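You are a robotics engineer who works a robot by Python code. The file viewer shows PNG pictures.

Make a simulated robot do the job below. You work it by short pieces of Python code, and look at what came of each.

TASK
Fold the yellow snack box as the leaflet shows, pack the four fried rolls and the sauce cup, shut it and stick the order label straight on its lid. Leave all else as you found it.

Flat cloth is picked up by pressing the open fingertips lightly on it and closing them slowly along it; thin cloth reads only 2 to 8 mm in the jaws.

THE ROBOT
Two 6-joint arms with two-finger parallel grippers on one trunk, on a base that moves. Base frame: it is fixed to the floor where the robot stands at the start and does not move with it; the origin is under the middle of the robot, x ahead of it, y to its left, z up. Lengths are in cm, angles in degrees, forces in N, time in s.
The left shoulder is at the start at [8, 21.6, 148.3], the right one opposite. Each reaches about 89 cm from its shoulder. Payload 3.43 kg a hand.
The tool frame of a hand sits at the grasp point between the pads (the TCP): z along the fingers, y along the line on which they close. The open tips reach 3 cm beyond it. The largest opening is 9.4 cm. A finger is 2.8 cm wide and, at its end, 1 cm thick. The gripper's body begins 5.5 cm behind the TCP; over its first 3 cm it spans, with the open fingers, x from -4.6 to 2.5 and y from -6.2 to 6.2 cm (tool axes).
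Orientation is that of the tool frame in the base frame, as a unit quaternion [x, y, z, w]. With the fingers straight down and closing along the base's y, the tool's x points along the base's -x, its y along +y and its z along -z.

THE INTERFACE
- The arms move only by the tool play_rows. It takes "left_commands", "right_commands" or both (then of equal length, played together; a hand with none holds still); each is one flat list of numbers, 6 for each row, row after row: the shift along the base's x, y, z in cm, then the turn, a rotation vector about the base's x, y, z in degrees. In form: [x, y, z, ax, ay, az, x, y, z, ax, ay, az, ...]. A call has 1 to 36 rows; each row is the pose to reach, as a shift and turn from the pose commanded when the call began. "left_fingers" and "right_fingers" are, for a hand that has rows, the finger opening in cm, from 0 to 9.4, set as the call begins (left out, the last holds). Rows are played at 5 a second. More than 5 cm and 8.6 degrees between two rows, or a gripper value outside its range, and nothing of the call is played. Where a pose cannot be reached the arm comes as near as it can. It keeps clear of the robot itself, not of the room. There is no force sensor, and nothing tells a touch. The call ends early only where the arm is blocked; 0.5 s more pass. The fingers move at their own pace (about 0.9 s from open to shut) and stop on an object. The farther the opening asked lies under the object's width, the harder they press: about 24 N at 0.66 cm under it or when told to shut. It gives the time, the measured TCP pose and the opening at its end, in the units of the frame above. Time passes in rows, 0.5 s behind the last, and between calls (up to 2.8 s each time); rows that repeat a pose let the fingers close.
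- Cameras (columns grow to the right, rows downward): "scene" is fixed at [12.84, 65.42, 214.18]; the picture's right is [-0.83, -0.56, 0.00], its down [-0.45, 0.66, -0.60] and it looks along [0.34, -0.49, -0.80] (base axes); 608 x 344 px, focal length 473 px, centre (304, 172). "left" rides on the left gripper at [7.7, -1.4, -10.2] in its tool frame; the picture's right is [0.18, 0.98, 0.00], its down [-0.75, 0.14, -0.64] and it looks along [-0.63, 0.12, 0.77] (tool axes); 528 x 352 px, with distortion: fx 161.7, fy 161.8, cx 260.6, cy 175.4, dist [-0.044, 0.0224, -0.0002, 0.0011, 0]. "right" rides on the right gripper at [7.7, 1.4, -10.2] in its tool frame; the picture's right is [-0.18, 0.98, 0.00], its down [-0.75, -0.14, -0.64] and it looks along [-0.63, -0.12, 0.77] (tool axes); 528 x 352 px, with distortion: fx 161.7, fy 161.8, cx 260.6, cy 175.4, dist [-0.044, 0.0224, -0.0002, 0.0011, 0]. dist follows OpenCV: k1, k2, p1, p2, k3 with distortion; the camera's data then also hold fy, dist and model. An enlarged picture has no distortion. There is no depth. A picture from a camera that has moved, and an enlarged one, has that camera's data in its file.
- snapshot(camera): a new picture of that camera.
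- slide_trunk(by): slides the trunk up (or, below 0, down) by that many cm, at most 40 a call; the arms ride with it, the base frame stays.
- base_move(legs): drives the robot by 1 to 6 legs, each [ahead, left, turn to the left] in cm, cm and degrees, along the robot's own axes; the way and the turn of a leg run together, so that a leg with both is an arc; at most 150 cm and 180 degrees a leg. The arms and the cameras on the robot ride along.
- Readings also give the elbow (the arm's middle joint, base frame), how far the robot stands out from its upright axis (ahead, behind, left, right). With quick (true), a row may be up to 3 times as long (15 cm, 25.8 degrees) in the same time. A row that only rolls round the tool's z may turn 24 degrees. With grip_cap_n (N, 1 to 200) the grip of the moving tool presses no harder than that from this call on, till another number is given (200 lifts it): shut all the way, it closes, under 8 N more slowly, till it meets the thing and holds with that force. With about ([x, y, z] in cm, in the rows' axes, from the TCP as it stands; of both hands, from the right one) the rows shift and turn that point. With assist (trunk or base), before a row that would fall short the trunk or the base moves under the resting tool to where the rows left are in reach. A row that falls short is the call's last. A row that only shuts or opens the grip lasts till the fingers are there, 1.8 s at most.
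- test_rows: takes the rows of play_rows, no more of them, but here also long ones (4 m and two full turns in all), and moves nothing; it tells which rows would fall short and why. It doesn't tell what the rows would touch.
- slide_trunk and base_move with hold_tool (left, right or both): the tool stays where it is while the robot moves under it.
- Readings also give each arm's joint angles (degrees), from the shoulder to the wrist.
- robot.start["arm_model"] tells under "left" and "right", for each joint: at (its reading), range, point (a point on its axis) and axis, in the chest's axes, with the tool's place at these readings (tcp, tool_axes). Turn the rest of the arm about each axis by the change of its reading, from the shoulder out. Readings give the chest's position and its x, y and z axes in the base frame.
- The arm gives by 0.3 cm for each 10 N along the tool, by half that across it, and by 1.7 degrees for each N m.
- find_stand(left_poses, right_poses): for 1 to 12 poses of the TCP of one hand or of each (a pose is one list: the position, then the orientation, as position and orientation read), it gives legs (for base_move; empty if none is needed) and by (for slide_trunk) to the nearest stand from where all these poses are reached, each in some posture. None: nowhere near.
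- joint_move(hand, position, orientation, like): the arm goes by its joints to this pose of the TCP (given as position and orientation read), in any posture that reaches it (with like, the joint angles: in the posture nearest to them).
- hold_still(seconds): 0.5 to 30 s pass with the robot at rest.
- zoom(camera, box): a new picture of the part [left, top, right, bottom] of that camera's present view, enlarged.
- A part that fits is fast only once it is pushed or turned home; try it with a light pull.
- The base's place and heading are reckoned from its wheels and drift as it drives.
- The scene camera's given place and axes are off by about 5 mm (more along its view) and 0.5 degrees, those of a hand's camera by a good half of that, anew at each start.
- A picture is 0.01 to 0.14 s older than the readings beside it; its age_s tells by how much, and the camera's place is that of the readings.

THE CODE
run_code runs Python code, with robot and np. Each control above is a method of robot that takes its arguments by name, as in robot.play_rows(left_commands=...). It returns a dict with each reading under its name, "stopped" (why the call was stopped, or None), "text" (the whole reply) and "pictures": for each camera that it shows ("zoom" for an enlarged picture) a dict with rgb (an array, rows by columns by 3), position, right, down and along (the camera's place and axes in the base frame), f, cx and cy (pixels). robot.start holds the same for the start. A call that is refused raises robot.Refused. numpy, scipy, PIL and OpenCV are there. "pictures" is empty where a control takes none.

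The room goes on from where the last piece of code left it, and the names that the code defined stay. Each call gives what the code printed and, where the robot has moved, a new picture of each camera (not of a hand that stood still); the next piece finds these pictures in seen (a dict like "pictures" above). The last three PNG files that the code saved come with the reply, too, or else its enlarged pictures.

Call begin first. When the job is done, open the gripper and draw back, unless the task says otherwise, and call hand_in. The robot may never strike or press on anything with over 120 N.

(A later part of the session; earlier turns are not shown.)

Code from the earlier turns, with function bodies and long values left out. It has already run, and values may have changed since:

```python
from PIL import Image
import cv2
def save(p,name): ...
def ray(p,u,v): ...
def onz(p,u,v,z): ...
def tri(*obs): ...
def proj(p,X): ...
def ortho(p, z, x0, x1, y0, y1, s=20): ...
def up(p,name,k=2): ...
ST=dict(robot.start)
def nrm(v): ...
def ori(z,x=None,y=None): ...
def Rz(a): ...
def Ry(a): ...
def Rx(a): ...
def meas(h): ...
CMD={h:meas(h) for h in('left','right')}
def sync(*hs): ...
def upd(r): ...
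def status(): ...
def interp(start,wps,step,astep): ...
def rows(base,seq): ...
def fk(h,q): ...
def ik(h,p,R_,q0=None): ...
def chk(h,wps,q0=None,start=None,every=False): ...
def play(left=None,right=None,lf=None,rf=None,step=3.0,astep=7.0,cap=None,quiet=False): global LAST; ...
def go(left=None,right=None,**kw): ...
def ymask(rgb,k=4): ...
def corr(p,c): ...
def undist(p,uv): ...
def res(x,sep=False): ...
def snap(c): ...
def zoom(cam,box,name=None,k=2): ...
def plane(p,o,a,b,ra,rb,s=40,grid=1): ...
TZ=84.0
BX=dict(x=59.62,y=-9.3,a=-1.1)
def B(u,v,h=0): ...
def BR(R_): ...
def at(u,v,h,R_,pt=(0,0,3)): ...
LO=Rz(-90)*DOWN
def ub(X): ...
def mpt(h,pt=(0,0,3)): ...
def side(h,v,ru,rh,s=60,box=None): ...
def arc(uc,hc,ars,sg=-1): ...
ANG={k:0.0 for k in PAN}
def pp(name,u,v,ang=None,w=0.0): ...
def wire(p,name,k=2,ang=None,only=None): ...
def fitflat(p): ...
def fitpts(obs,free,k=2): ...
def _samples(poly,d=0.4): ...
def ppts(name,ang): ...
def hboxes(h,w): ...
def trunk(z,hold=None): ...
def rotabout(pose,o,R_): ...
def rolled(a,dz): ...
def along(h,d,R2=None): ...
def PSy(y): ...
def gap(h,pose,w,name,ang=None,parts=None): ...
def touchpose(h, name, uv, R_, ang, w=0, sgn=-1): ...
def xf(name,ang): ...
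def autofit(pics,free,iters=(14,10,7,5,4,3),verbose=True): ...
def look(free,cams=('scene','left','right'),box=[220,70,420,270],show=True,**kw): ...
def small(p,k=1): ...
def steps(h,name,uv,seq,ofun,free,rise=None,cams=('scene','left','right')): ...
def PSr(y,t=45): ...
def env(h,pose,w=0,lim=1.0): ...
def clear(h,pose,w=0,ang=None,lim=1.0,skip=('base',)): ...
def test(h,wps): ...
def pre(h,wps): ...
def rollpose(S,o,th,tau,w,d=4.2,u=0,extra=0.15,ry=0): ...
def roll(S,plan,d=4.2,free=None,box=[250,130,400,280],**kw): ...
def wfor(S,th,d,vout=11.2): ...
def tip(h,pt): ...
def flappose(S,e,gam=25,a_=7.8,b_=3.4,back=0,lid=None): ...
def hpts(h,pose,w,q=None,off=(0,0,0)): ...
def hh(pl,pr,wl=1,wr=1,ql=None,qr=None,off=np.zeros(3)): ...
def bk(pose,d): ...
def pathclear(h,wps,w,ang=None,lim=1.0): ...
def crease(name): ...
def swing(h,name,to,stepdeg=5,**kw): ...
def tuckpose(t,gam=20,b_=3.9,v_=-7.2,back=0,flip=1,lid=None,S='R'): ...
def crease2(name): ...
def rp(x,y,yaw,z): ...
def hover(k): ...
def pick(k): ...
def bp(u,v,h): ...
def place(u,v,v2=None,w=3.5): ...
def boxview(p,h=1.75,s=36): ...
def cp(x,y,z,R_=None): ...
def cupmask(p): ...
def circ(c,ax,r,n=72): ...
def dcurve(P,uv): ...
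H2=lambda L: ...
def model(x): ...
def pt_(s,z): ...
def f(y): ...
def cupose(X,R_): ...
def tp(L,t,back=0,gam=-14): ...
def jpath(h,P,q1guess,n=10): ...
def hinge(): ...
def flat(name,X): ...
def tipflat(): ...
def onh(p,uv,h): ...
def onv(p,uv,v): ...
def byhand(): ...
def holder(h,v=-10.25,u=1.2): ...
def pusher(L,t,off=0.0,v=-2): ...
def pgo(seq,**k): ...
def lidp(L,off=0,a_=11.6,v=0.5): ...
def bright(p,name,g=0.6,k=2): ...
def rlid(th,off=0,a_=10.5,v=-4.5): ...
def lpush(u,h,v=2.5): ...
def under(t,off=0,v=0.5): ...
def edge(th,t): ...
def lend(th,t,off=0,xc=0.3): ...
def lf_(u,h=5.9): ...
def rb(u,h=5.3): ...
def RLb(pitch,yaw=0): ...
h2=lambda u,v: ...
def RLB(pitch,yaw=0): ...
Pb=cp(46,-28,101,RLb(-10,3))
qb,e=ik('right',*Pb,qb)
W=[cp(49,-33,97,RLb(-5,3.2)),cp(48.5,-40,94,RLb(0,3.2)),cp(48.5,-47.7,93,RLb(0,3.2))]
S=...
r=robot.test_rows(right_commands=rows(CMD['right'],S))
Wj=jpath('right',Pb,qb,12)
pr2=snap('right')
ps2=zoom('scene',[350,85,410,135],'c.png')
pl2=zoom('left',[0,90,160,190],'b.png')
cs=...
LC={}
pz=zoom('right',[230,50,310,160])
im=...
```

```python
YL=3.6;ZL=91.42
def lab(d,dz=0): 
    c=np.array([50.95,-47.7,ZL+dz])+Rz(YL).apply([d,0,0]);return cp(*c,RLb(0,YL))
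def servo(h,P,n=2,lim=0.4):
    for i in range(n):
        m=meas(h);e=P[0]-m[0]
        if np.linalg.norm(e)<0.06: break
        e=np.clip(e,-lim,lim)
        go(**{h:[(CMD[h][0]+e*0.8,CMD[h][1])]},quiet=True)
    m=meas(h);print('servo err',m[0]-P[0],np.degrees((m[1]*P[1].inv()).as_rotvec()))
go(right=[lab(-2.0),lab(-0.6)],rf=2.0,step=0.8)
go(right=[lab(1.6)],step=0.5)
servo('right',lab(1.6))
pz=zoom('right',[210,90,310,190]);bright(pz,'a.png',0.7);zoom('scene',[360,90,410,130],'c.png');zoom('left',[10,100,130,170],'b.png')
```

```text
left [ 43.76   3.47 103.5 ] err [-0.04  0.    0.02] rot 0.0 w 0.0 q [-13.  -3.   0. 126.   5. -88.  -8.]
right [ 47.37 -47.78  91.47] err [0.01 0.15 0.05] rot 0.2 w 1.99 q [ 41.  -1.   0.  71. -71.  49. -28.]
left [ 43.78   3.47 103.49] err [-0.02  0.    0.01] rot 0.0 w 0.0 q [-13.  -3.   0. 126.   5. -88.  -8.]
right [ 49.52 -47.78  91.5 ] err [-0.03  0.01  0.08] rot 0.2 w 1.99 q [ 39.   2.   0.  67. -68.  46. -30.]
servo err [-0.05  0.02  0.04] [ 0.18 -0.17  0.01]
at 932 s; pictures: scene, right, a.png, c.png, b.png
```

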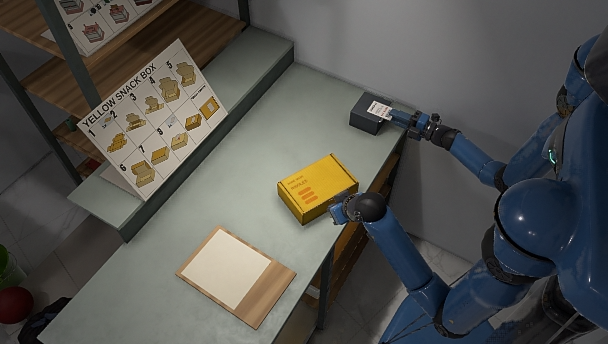

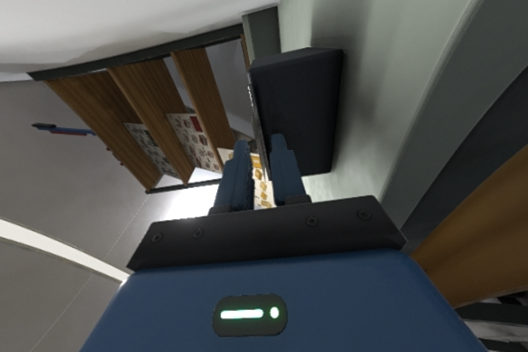

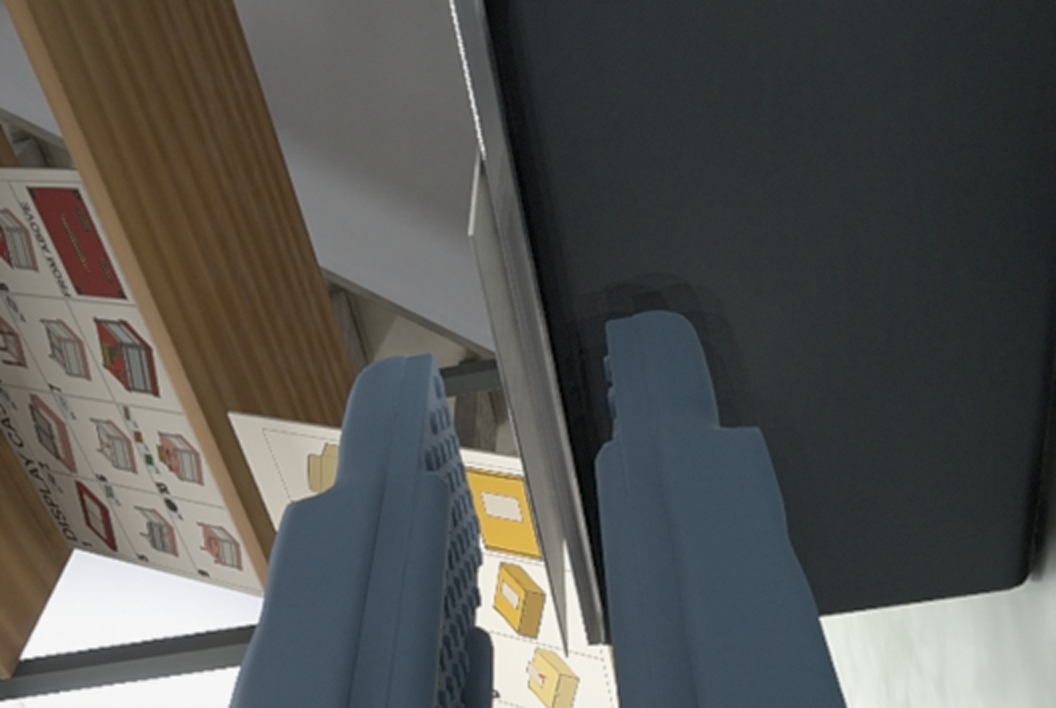

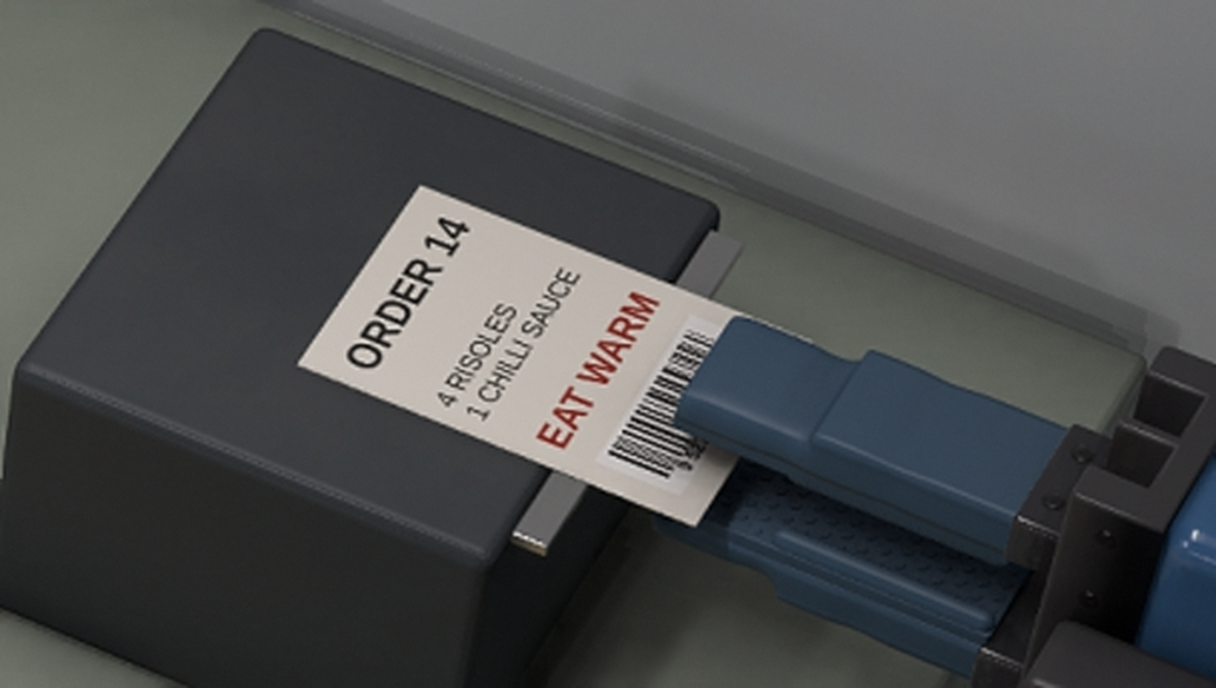

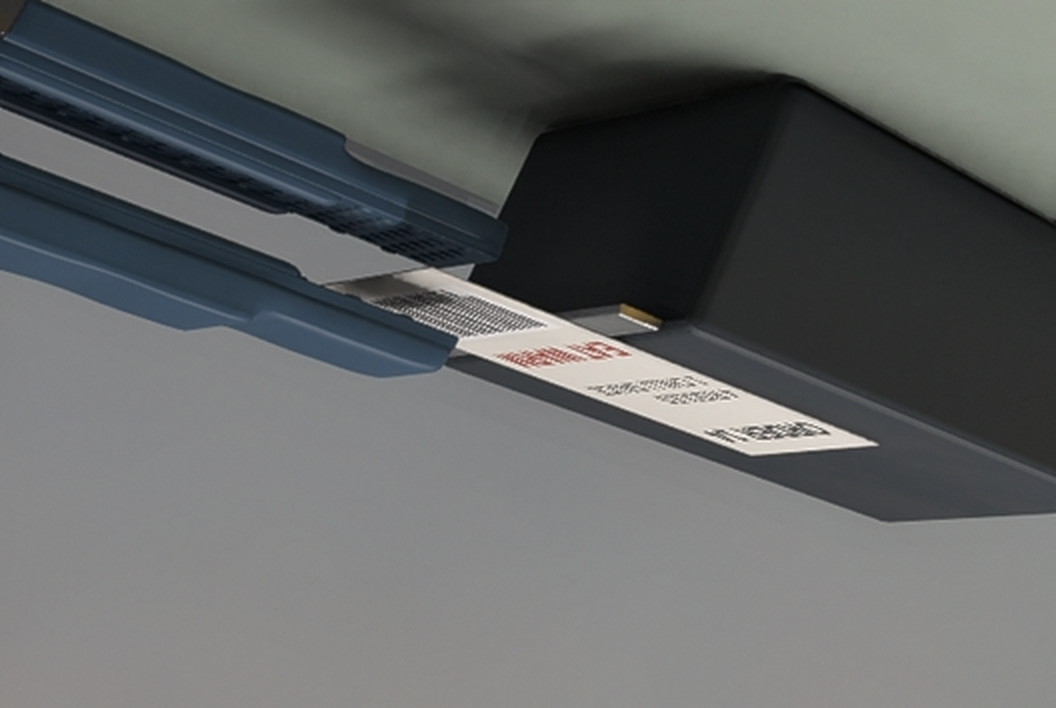

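```python
P=CMD['right']
go(right=[P],rf=0,cap=12)
upd(robot.hold_still(seconds=1.0))
go(right=[(P[0]+[-0.1,0,0.5],P[1]),(P[0]+[-0.3,0,1.2],P[1])],step=0.25)
pz=zoom('right',[200,60,320,190]);bright(pz,'a.png',0.7);zoom('scene',[360,90,410,130],'c.png');zoom('left',[10,100,130,170],'b.png')
```

```text
left [ 43.69   3.37 103.47] err [-0.11 -0.1  -0.01] rot 0.0 w 0.0 q [-13.  -3.   0. 126.   5. -88.  -8.]
right [ 49.56 -47.82  91.45] err [-0.07 -0.01  0.17] rot 0.2 w 0.0 q [ 39.   2.   0.  67. -68.  46. -30.]
left [ 43.71   3.36 103.46] err [-0.09 -0.11 -0.02] rot 0.0 w 0.0 q [-13.  -3.   0. 126.   5. -88.  -8.]
right [ 49.39 -47.67  92.61] err [0.06 0.14 0.13] rot 0.3 w 0.0 q [ 39.   0.   0.  71. -71.  46. -26.]
at 936 s; pictures: scene, right, a.png, c.png, b.png
```

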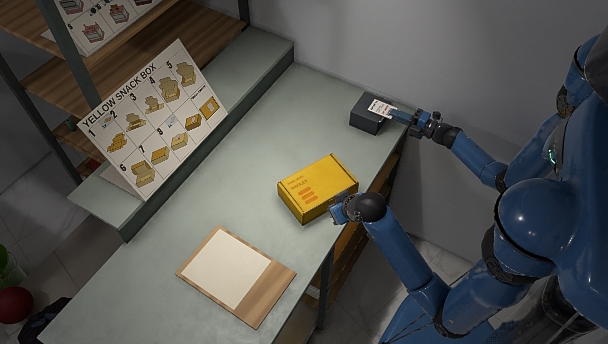

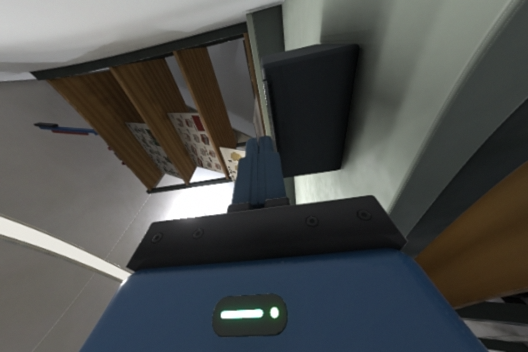

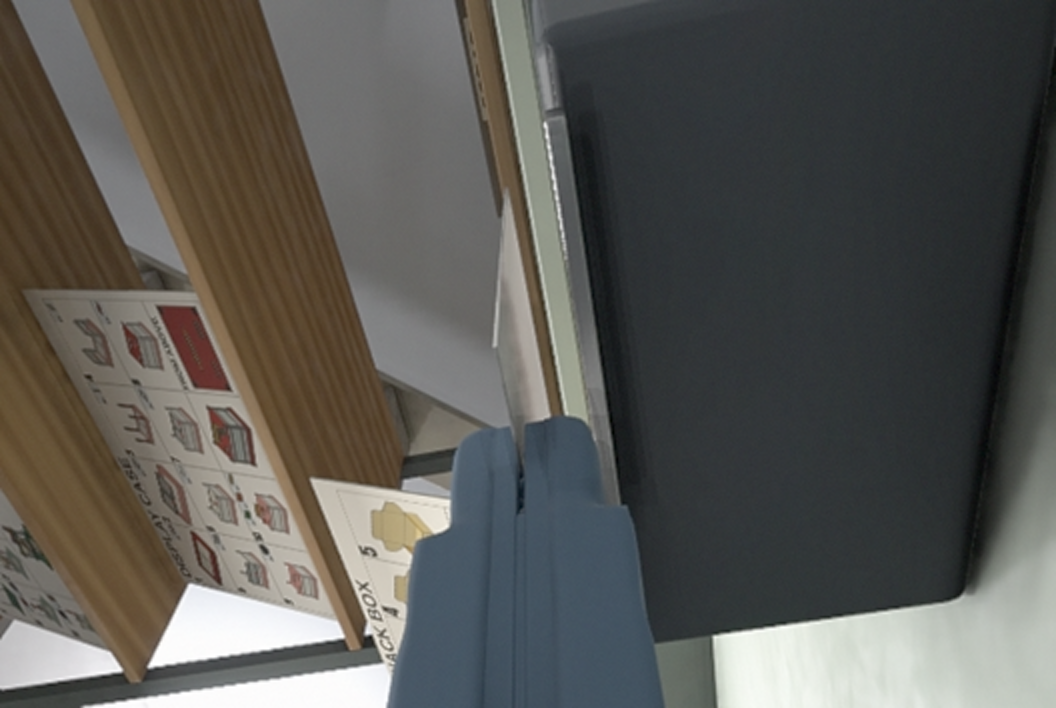

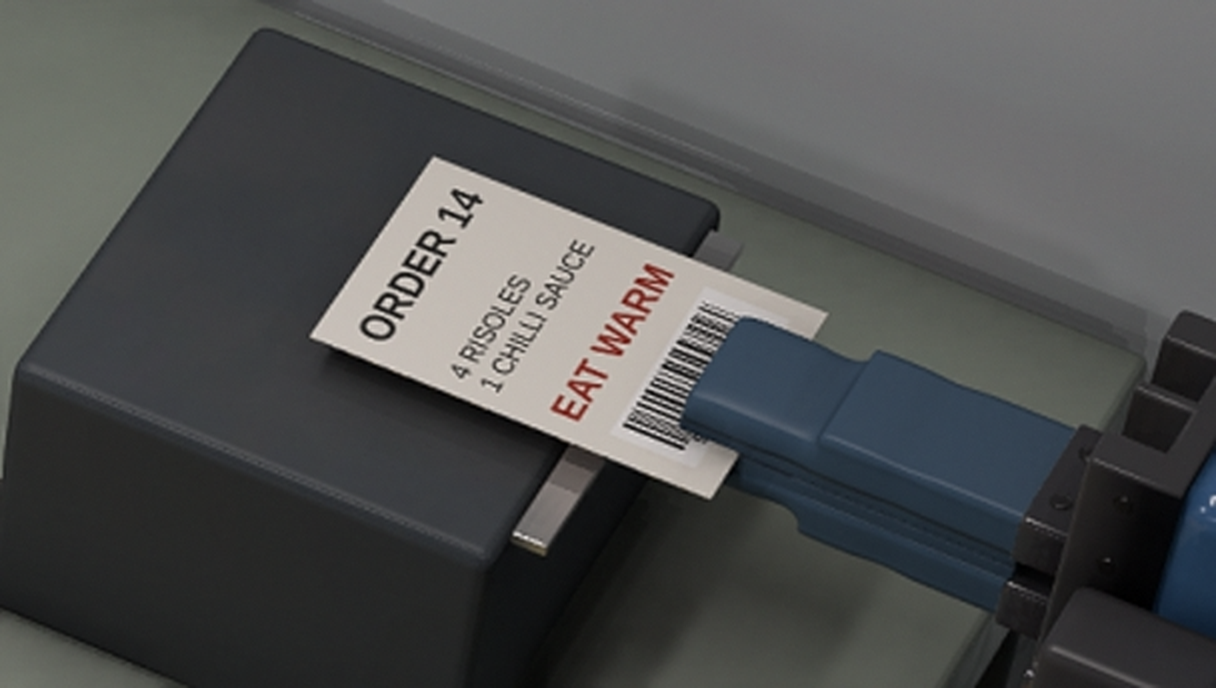

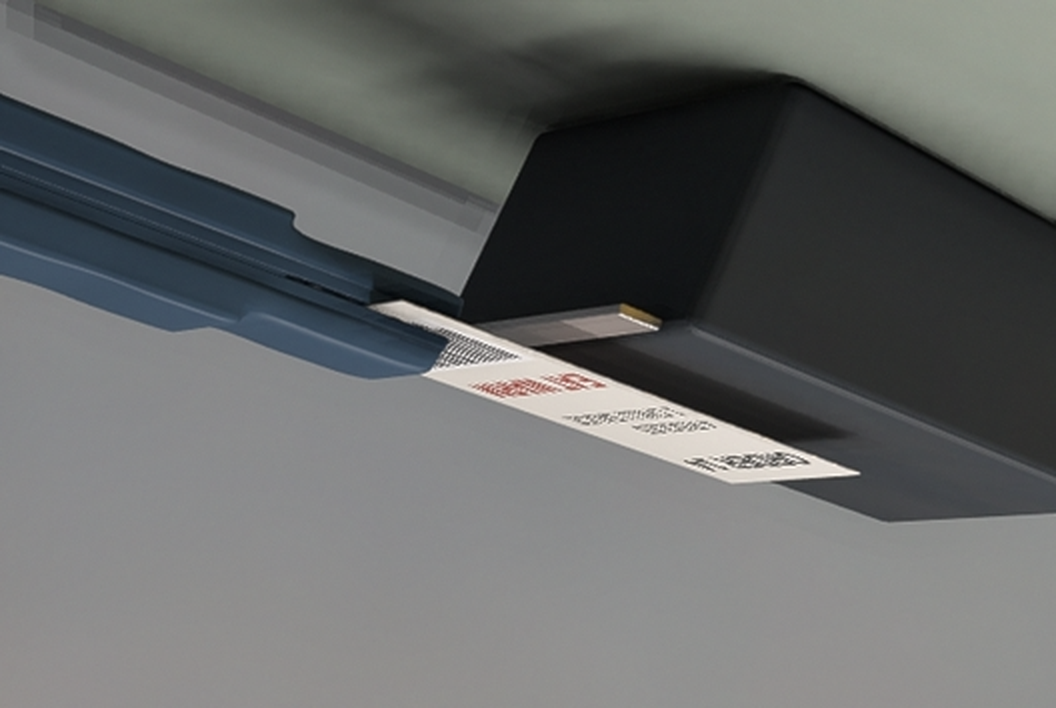

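```python
RPl=Rz(28)*Rx(-28)*LO;PL_=(1.2,0,3)
def lpr(u,v,h): return at(u,v,h,RPl,PL_)
Lwait=lpr(1,9,15)
print(pre('left',[lpr(-8,12,17),Lwait,lpr(3,-2,10),lpr(3,-2,7)]));chk('left',[lpr(-8,12,17),Lwait,lpr(3,-2,10),lpr(3,-2,7)])
Pplace=at(-2.7,-2.05,9.0,RLb(15))
print(hh(lpr(2.5,-2,7.2),Pplace,0,1),hh(lpr(0,-2,7.2),Pplace,0,1),clear('right',Pplace,1.0,None,1.5))
P1=lab(1.3,6);P2=cp(50,-34,99,RLb(-5,3));Pb=cp(48,-28,101,RLb(-10,3));Pa=cp(48,-26,102,RLb(15,0));P3=at(-2.7,-2.05,13,RLb(15))
qb=chk('right',[P1,P2,Pb]);qa,e=ik('right',*Pa,[-8,-25,0,120,-17,-25,-72]);print(np.round(qa),e)
Wj=[fk('right',qb+(qa-qb)*t)[:2] for t in np.linspace(0,1,11)[1:-1]]+[Pa]
chk('right',[P3,Pplace,at(-7,-2.05,10.2,RLb(15))],qa,Pa,True)
S=interp(CMD['right'],[P1,P2,Pb],4,8)+Wj+interp(Pa,[P3,Pplace],4,8)
SL=interp(CMD['left'],[lpr(-8,12,17),Lwait],8,20);SL+=[SL[-1]]*(len(S)-len(SL))
print(len(S),robot.test_rows(right_commands=rows(CMD['right'],S),left_commands=rows(CMD['left'],SL))['text'])
```

```text
[]
left end q [-16.  40.   0.  49.  26. -79. -71.] worst 0.0 elbow [ 28.14   7.48 116.75] wrist [ 58.51  -1.45 112.31]
[np.float64(2.5)] [np.float64(0.6)] ['tip+/lid 0.7', 'fin+/F 1.1', 'fin+/lid 1.1', 'fin+/tuck 1.2']
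right end q [  2. -19.   0.  98. -14.  22. -76.] worst 0.0 elbow [ -5.45 -28.   106.93] wrist [ 24.89 -29.21  96.91]
[ -6. -21.   0. 119. -14. -24. -75.] 6.638772353671412e-12
[ 46.7  -21.54 101.53] [-20. -16.   0. 113. -49. -34. -39.] 0.0
[ 48.31 -17.07 100.28] [-31.  -9.   0. 105. -63. -46. -24.] 0.0
[ 49.91 -12.61  99.03] [-38.  -1.   0.  94. -70. -57. -14.] 0.0
[51.51 -8.14 97.78] [-43.   9.   0.  81. -74. -66.  -6.] 0.0
[51.51 -8.14 93.78] [-43.  10.   0.  72. -77. -64.   2.] 0.0
[47.54 -6.5  94.98] [-49.   7.   0.  78. -76. -70.   0.] 0.0
right end q [-49.   7.   0.  78. -76. -70.   0.] worst 0.0 elbow [  8.46 -22.35 106.79] wrist [ 29.23   1.06 100.27]
24 every row is in reach
at 936 s; pictures: scene
```

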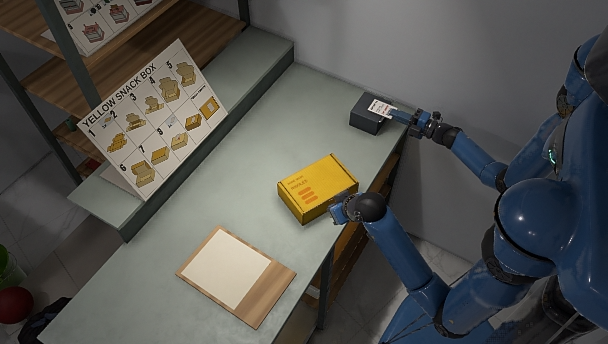

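```python
Lwait=lpr(1,11,17)
go(left=[lpr(-8,12,18),Lwait],right=[P1,P2,Pb],step=2.5,astep=6,quiet=True)
play(right=Wj,step=2.5,quiet=True)
go(right=[P3],step=2.0,astep=5)
ps=zoom('scene',[270,135,370,230],'a.png');pl=snap('left');up(pl,'b.png');pr=snap('right');up(pr,'c.png')
```

```text
left [ 62.47   1.71 104.26] err [-0.09 -0.04  0.05] rot 0.2 w 0.0 q [ -3.  41.   0.  64.  28. -99. -75.]
right [51.48 -7.99 97.96] err [-0.03  0.15  0.18] rot 0.4 w 0.0 q [-43.   9.   0.  81. -74. -66.  -7.]
at 944 s; pictures: scene, right, left, a.png, b.png, c.png
```

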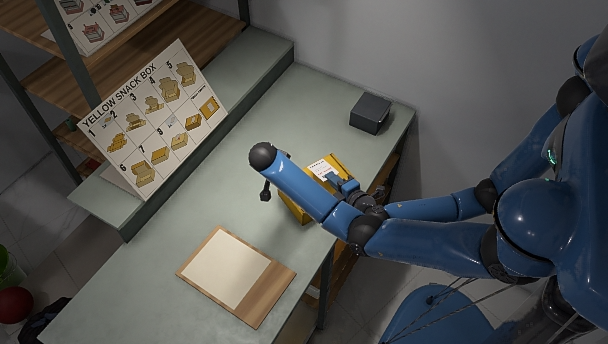

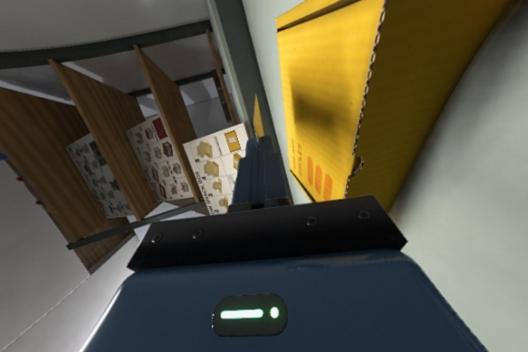

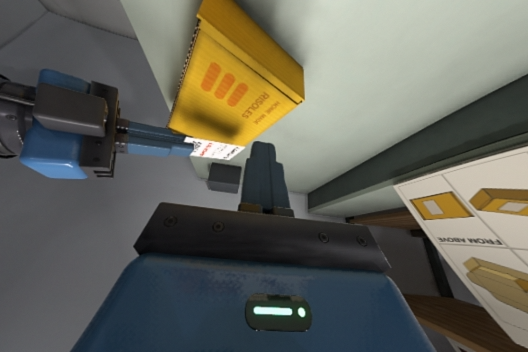

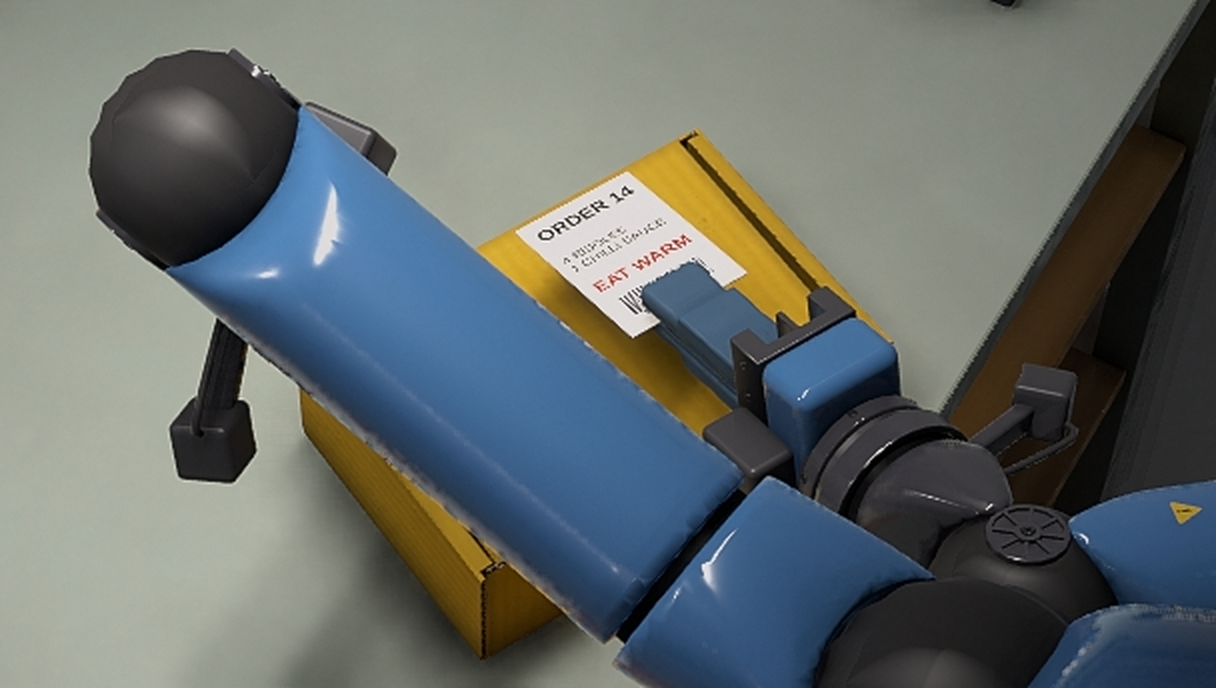

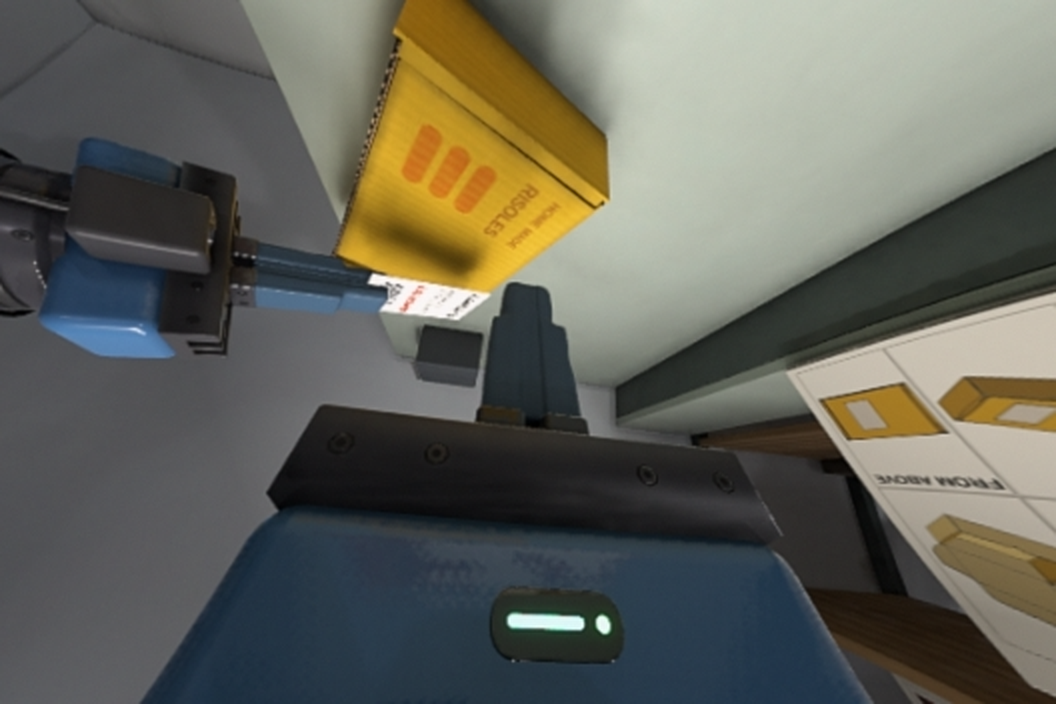

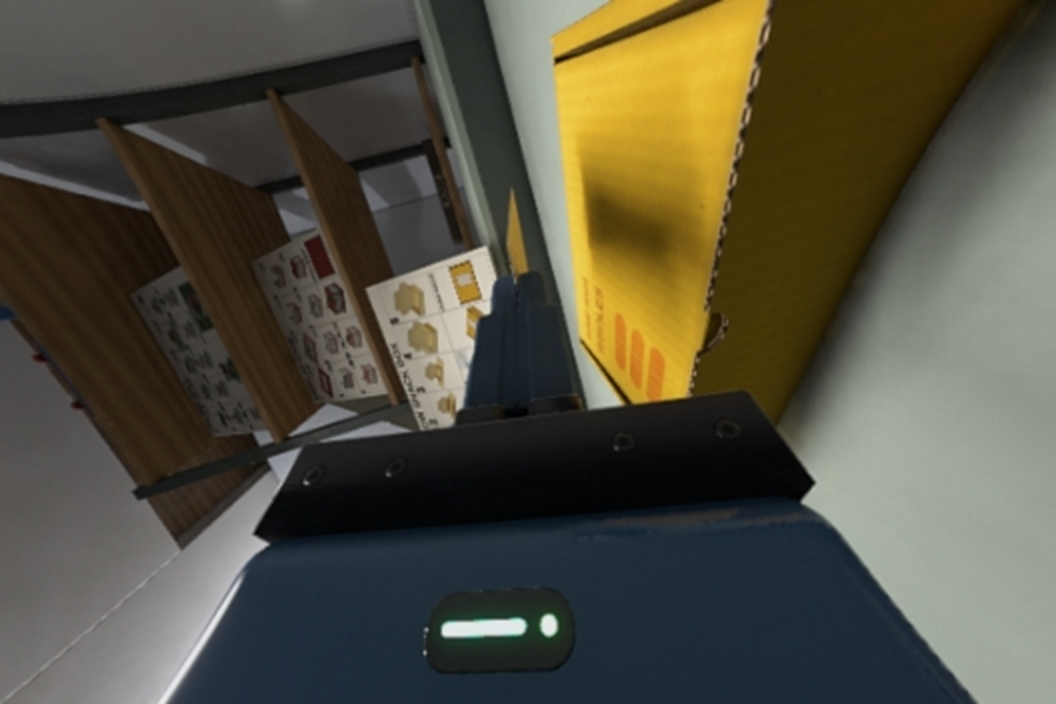

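```python
autofit([ps,pl,pr],['x','y','a','lid','K','F'],iters=(6,5,4,3))
pl3=zoom('left',[165,115,265,180],'b.png')
m=meas('right')
def ontool(p,uv,y=0):
    o=np.array(p['position']);d=ray(p,*uv);d=d[1] if isinstance(d,tuple) else d
    ol=m[1].inv().apply(o-m[0]);dl=m[1].inv().apply(d);return ol+dl*(y-ol[1])/dl[1]
S_={'FL':(515,231),'FR':(628,171),'NR':(747,274),'NL':(632,338)}
for k,q in S_.items():
    t=ontool(ps,h2(*q));print(k,t,ub(m[0]+m[1].apply(t)),(proj(pl3,m[0]+m[1].apply(t))[0]+0.5)*2-0.5)
wire(ps,'a.png');wire(pr,'c.png')
```

```text
{'x': 57.56, 'y': -8.37, 'a': -22.41, 'lid': 93.14, 'K': 88.79, 'F': 92.46} med 0.55 [162, 301, 207]
FL [-2.99  0.   10.69] [ 4.56  1.06 11.24] [842.94 360.09]
FR [ 3.    0.   10.63] [ 4.52 -4.93 11.26] [669.54 489.22]
NR [2.9  0.   1.63] [-4.17 -4.86 13.55] [120.16 424.09]
NL [-3.04  0.    1.66] [-4.17  1.08 13.53] [215.91 246.8 ]
at 944 s; pictures: b.png, a.png, c.png
```

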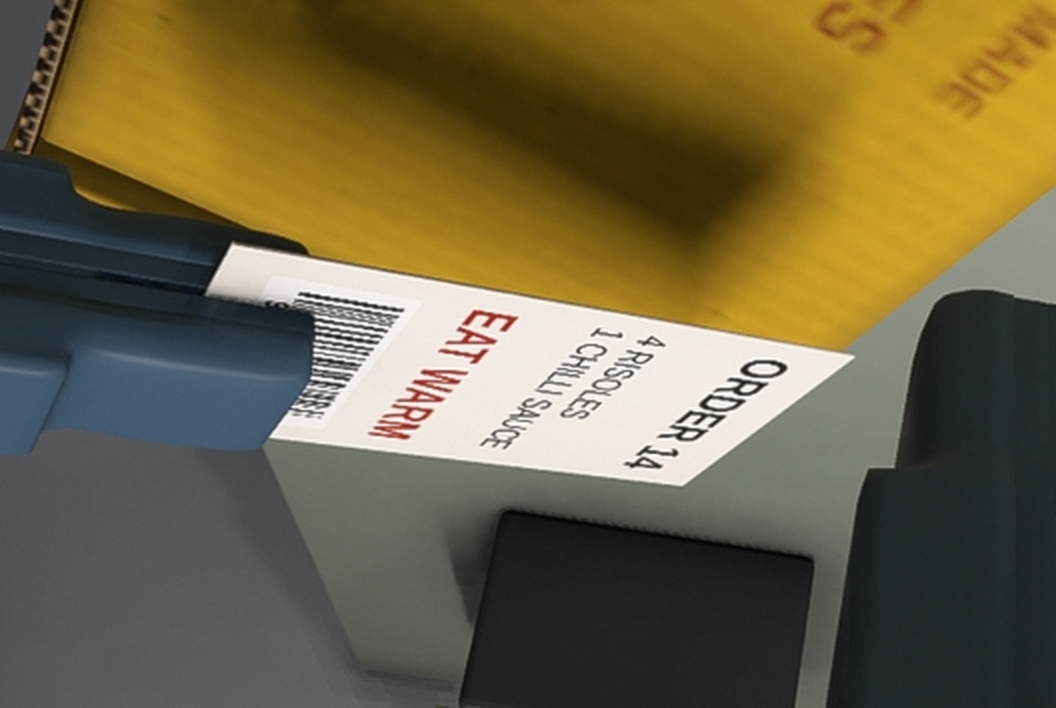

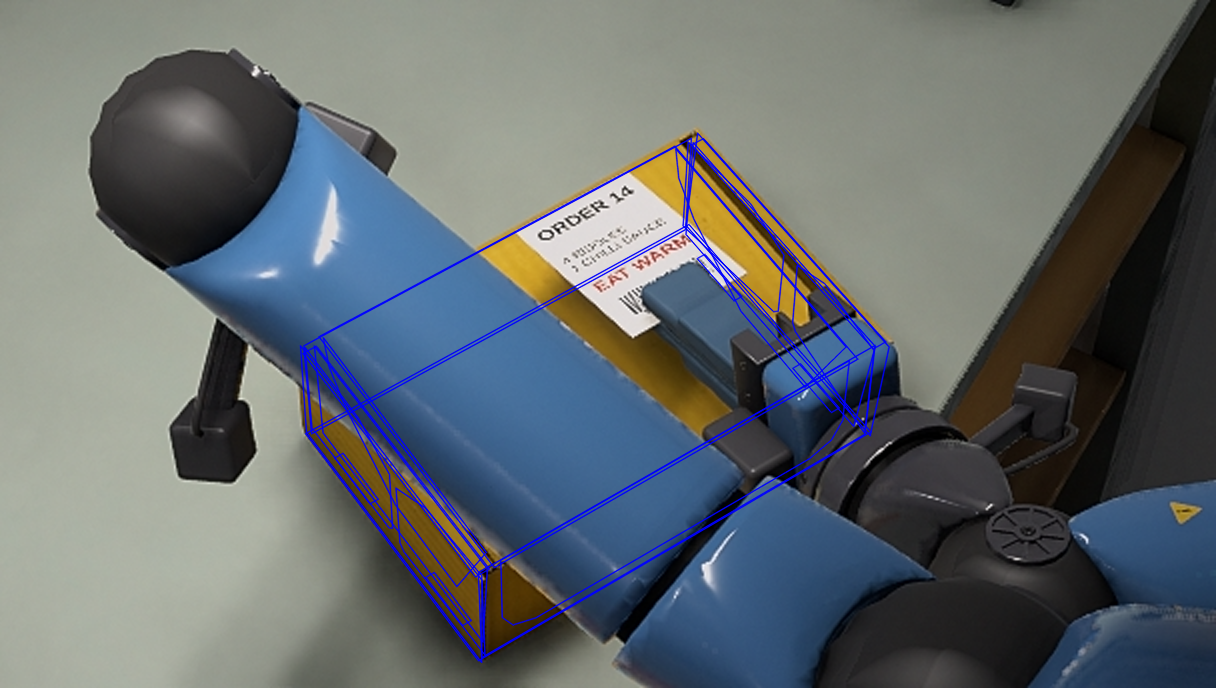

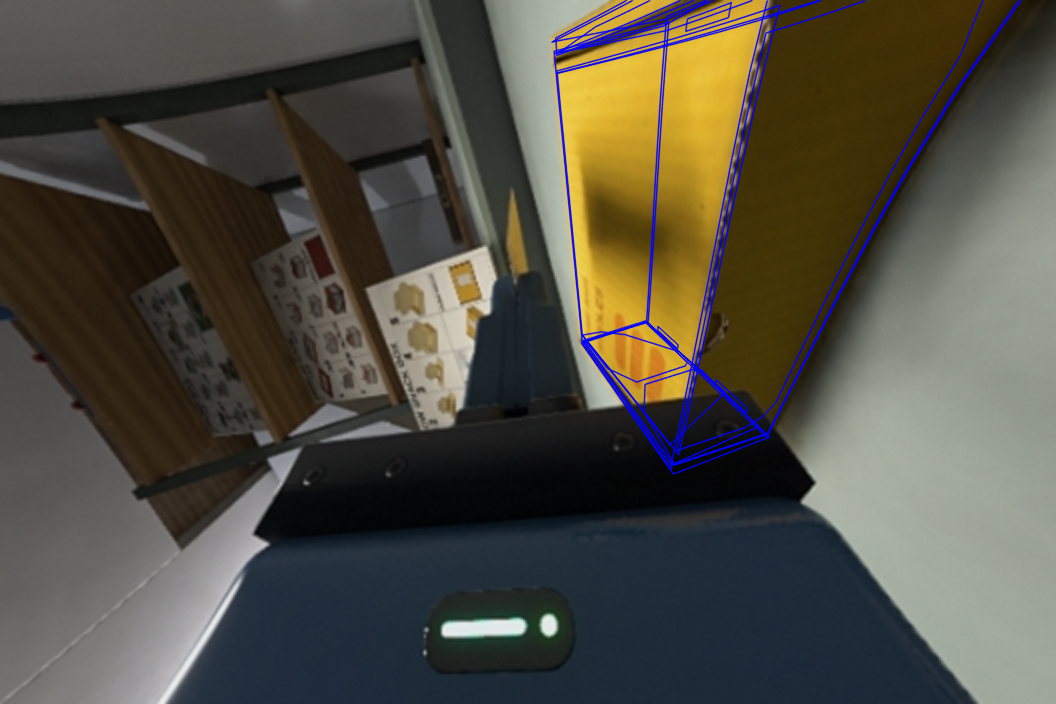

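```python
BX.update(x=57.53,y=-8.39,a=-22.35);ANG.update(K=89.5,lid=91.5,F=90.8,tuck=89)
PL_=(1.4,0,3)
def lplace(h,pitch=12,u=4.5,v=-2.05): return at(u,v,h,RLb(pitch,0.2),(0,0,10.68))
go(right=[lplace(9),lplace(7.5)],left=[lpr(4.4,4,12)],step=1.0)
servo('right',lplace(7.5))
print(tip('right',(0,0,10.68)),tip('right',(0,1,3)))
ps=zoom('scene',[285,135,365,205],'a.png');pl=zoom('left',[150,70,300,190],'b.png');pr=zoom('right',[220,50,340,190],'c.png')
```

```text
left [62.99 -6.28 99.31] err [-0.11 -0.09  0.  ] rot 0.2 w 0.0 q [-11.  44.   0.  50.  27. -86. -74.]
right [51.17 -7.9  93.75] err [-0.07  0.16  0.03] rot 0.5 w 0.0 q [-44.  10.   0.  70. -81. -64.   5.]
servo err [-0.03 -0.17  0.06] [-0.23  0.39 -0.03]
[ 4.53 -2.24  7.51] [-3.19 -2.26  8.17]
at 948 s; pictures: scene, right, left, a.png, b.png, c.png
```

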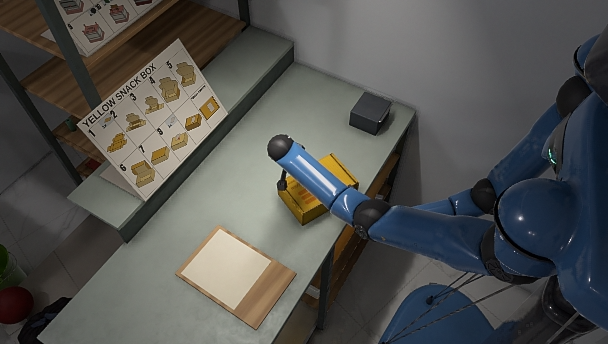

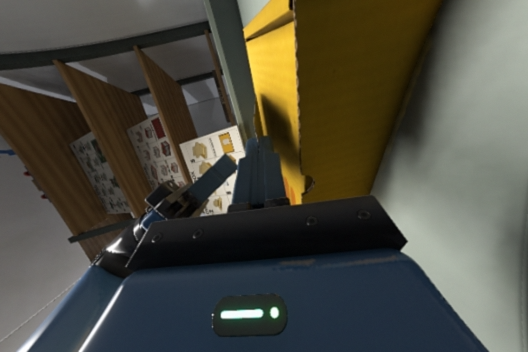

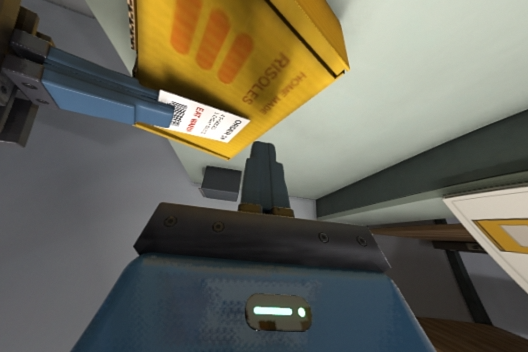

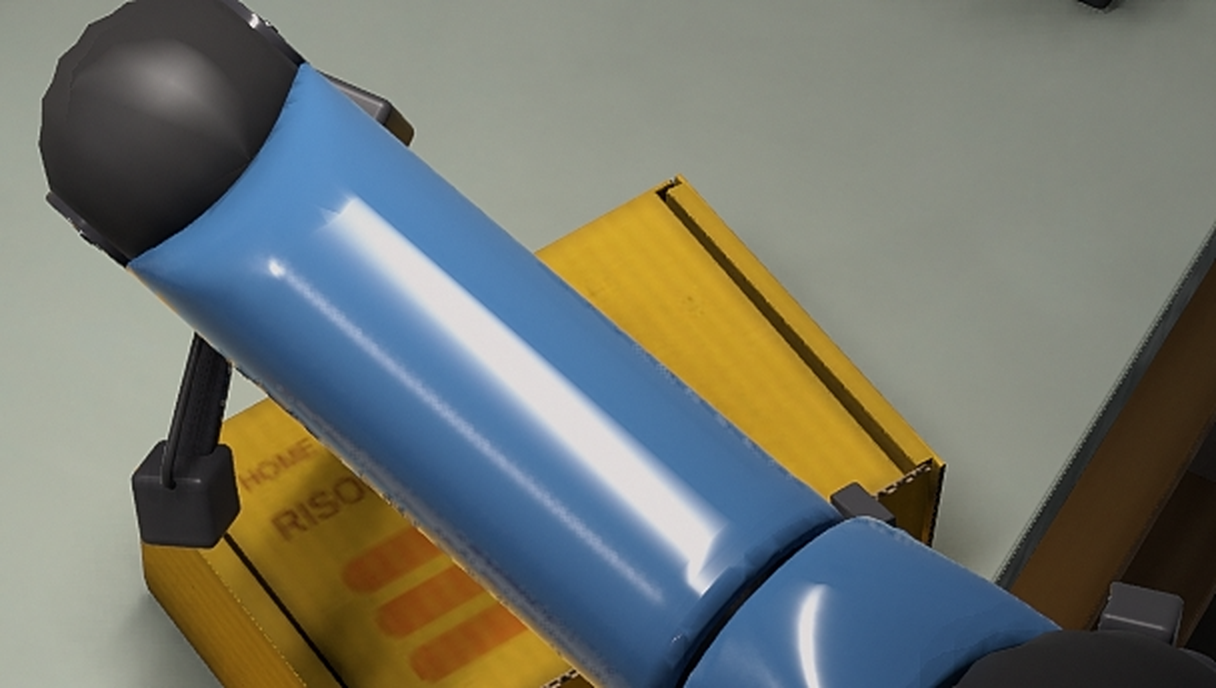

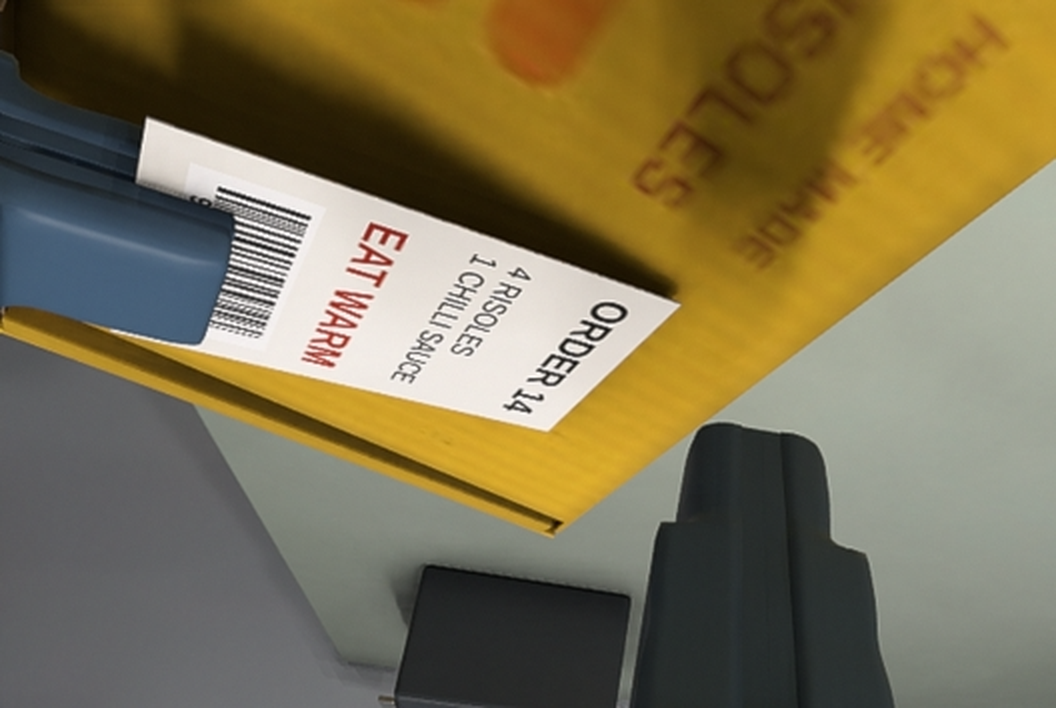

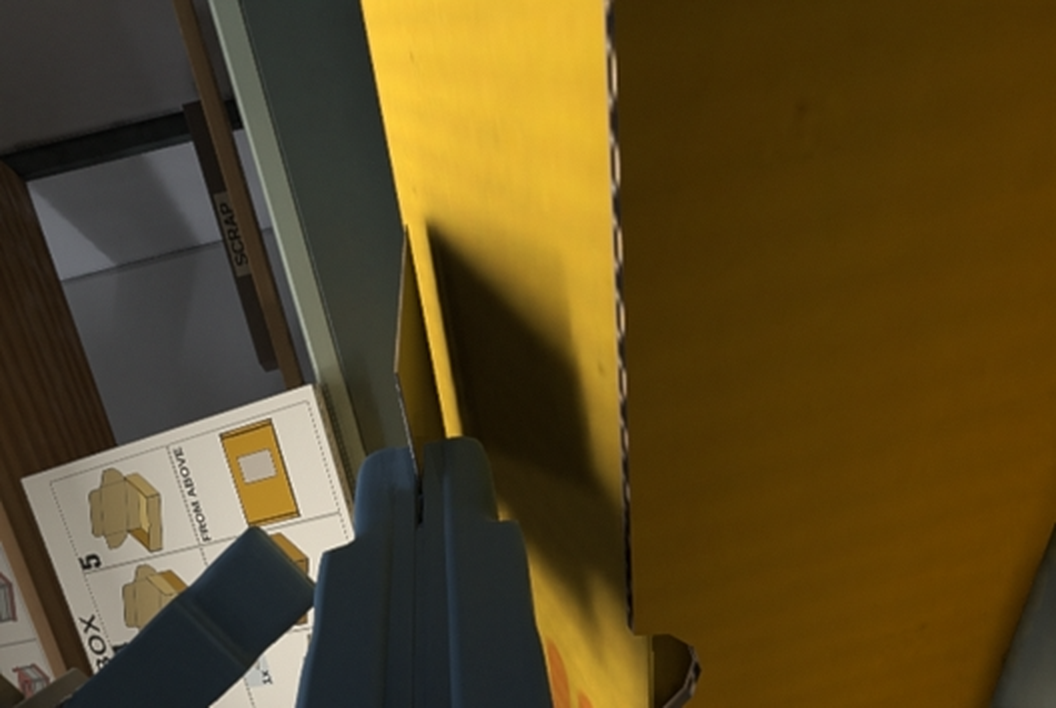

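```python
def onb(p,uv,h): return ub(onz(p,*h2(*uv),TZ+h))
a,b=onb(pl,(680,303),7.52),onb(pl,(550,431),7.52);print('label far',a,b,np.degrees(np.arctan2(a[0]-b[0],a[1]-b[1])))
a,b=onb(pl,(1056,159),7.05),onb(pl,(600,499),7.05);print('lid back',a,b,np.degrees(np.arctan2(a[0]-b[0],a[1]-b[1])))
P=CMD['right']
go(right=[(P[0]+[0,0.08,-0.25],P[1]),(P[0]+[0,0.1,-0.48],P[1])],step=0.15)
print(tip('right',(0,0,10.68)),tip('right',(0,1,3)))
pl=zoom('left',[150,70,300,190],'b.png');pr=zoom('right',[220,50,340,190],'c.png')
```

```text
label far [4.62 1.22 7.52] [ 4.71 -4.69  7.52] -0.905022380893593
lid back [7.6  7.69 7.05] [ 7.59 -7.52  7.05] 0.029397454127320925
left [62.99 -6.28 99.32] err [-0.11 -0.09  0.01] rot 0.2 w 0.0 q [-11.  44.   0.  50.  27. -86. -74.]
right [51.19 -8.08 93.23] err [-0.03 -0.06  0.13] rot 0.5 w 0.0 q [-44.  10.   0.  69. -82. -64.   6.]
[ 4.46 -2.11  6.98] [-3.26 -2.13  7.62]
at 949 s; pictures: scene, right, b.png, c.png
```

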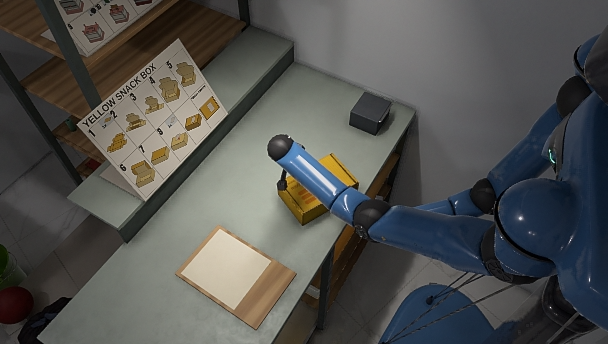

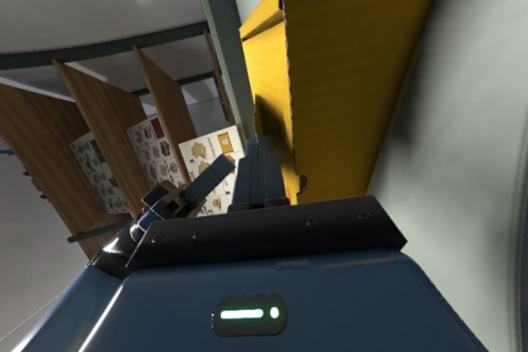

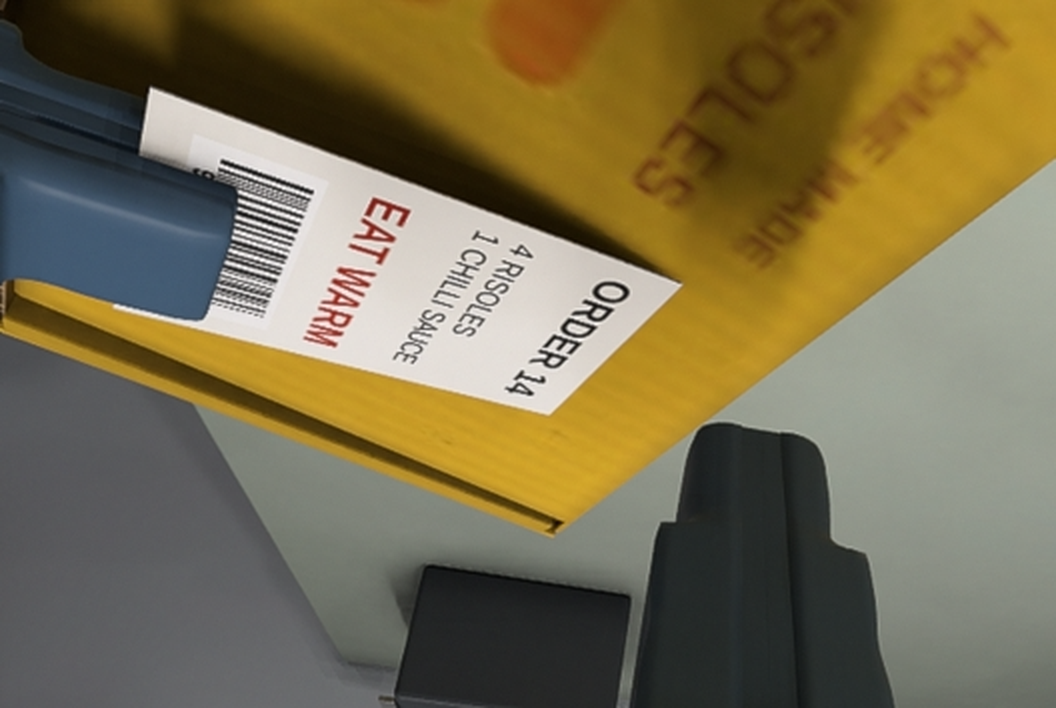

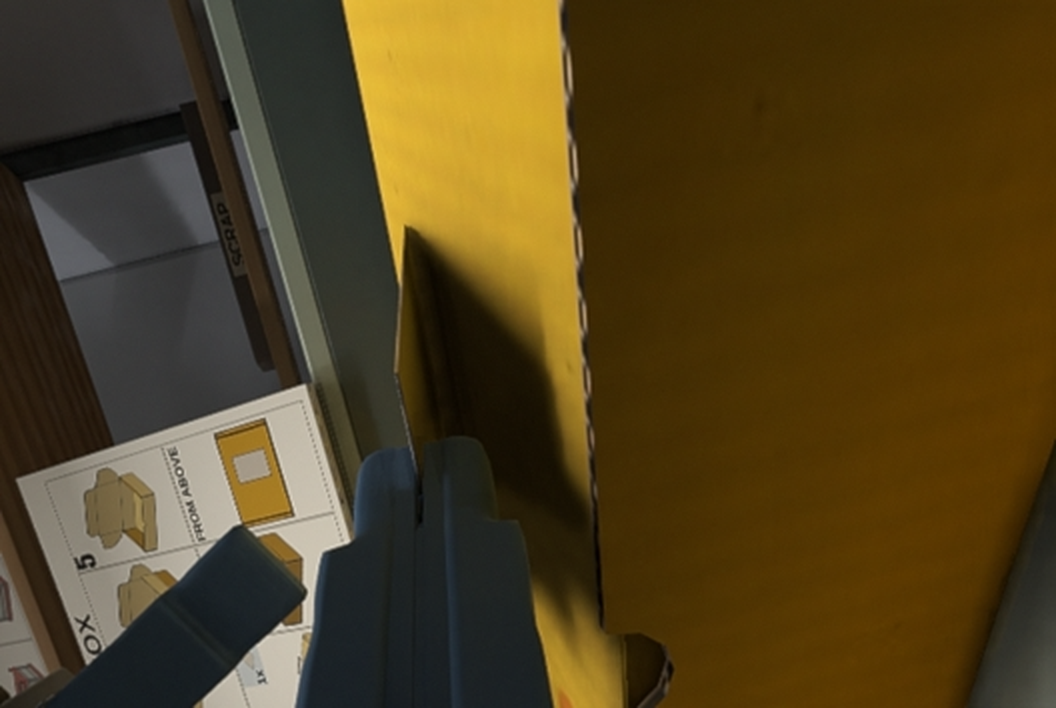

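```python
go(left=[lpr(4.2,-1.7,9.5),lpr(4.2,-1.7,7.8)],step=1.2)
servo('left',lpr(4.2,-1.7,7.8))
P=CMD['left']
go(left=[(P[0]+[0,0,-0.65],P[1])],step=0.15)
print(tip('left',(1.4,0.9,3)),tip('left',(1.4,-0.9,3)),tip('right',(0,0,10.68)))
pl=zoom('left',[120,60,320,200],'b.png');pr=zoom('right',[200,50,320,190],'c.png')
```

```text
left [ 60.79 -11.5   95.12] err [ 0.04 -0.11  0.01] rot 0.1 w 0.0 q [-16.  42.   0.  46.  26. -78. -71.]
right [51.19 -8.09 93.22] err [-0.03 -0.07  0.12] rot 0.5 w 0.0 q [-44.  10.   0.  69. -82. -64.   6.]
servo err [0.02 0.01 0.05] [ 0.05 -0.16  0.07]
left [ 60.72 -11.34  94.47] err [ 0.   -0.04  0.03] rot 0.1 w 0.0 q [-16.  42.   0.  44.  26. -77. -72.]
right [51.19 -8.09 93.23] err [-0.03 -0.07  0.13] rot 0.3 w 0.0 q [-44.  10.   0.  69. -82. -64.   6.]
[ 4.95 -1.24  7.17] [ 3.36 -2.09  7.16] [ 4.46 -2.11  6.98]
at 952 s; pictures: scene, left, b.png, c.png
```

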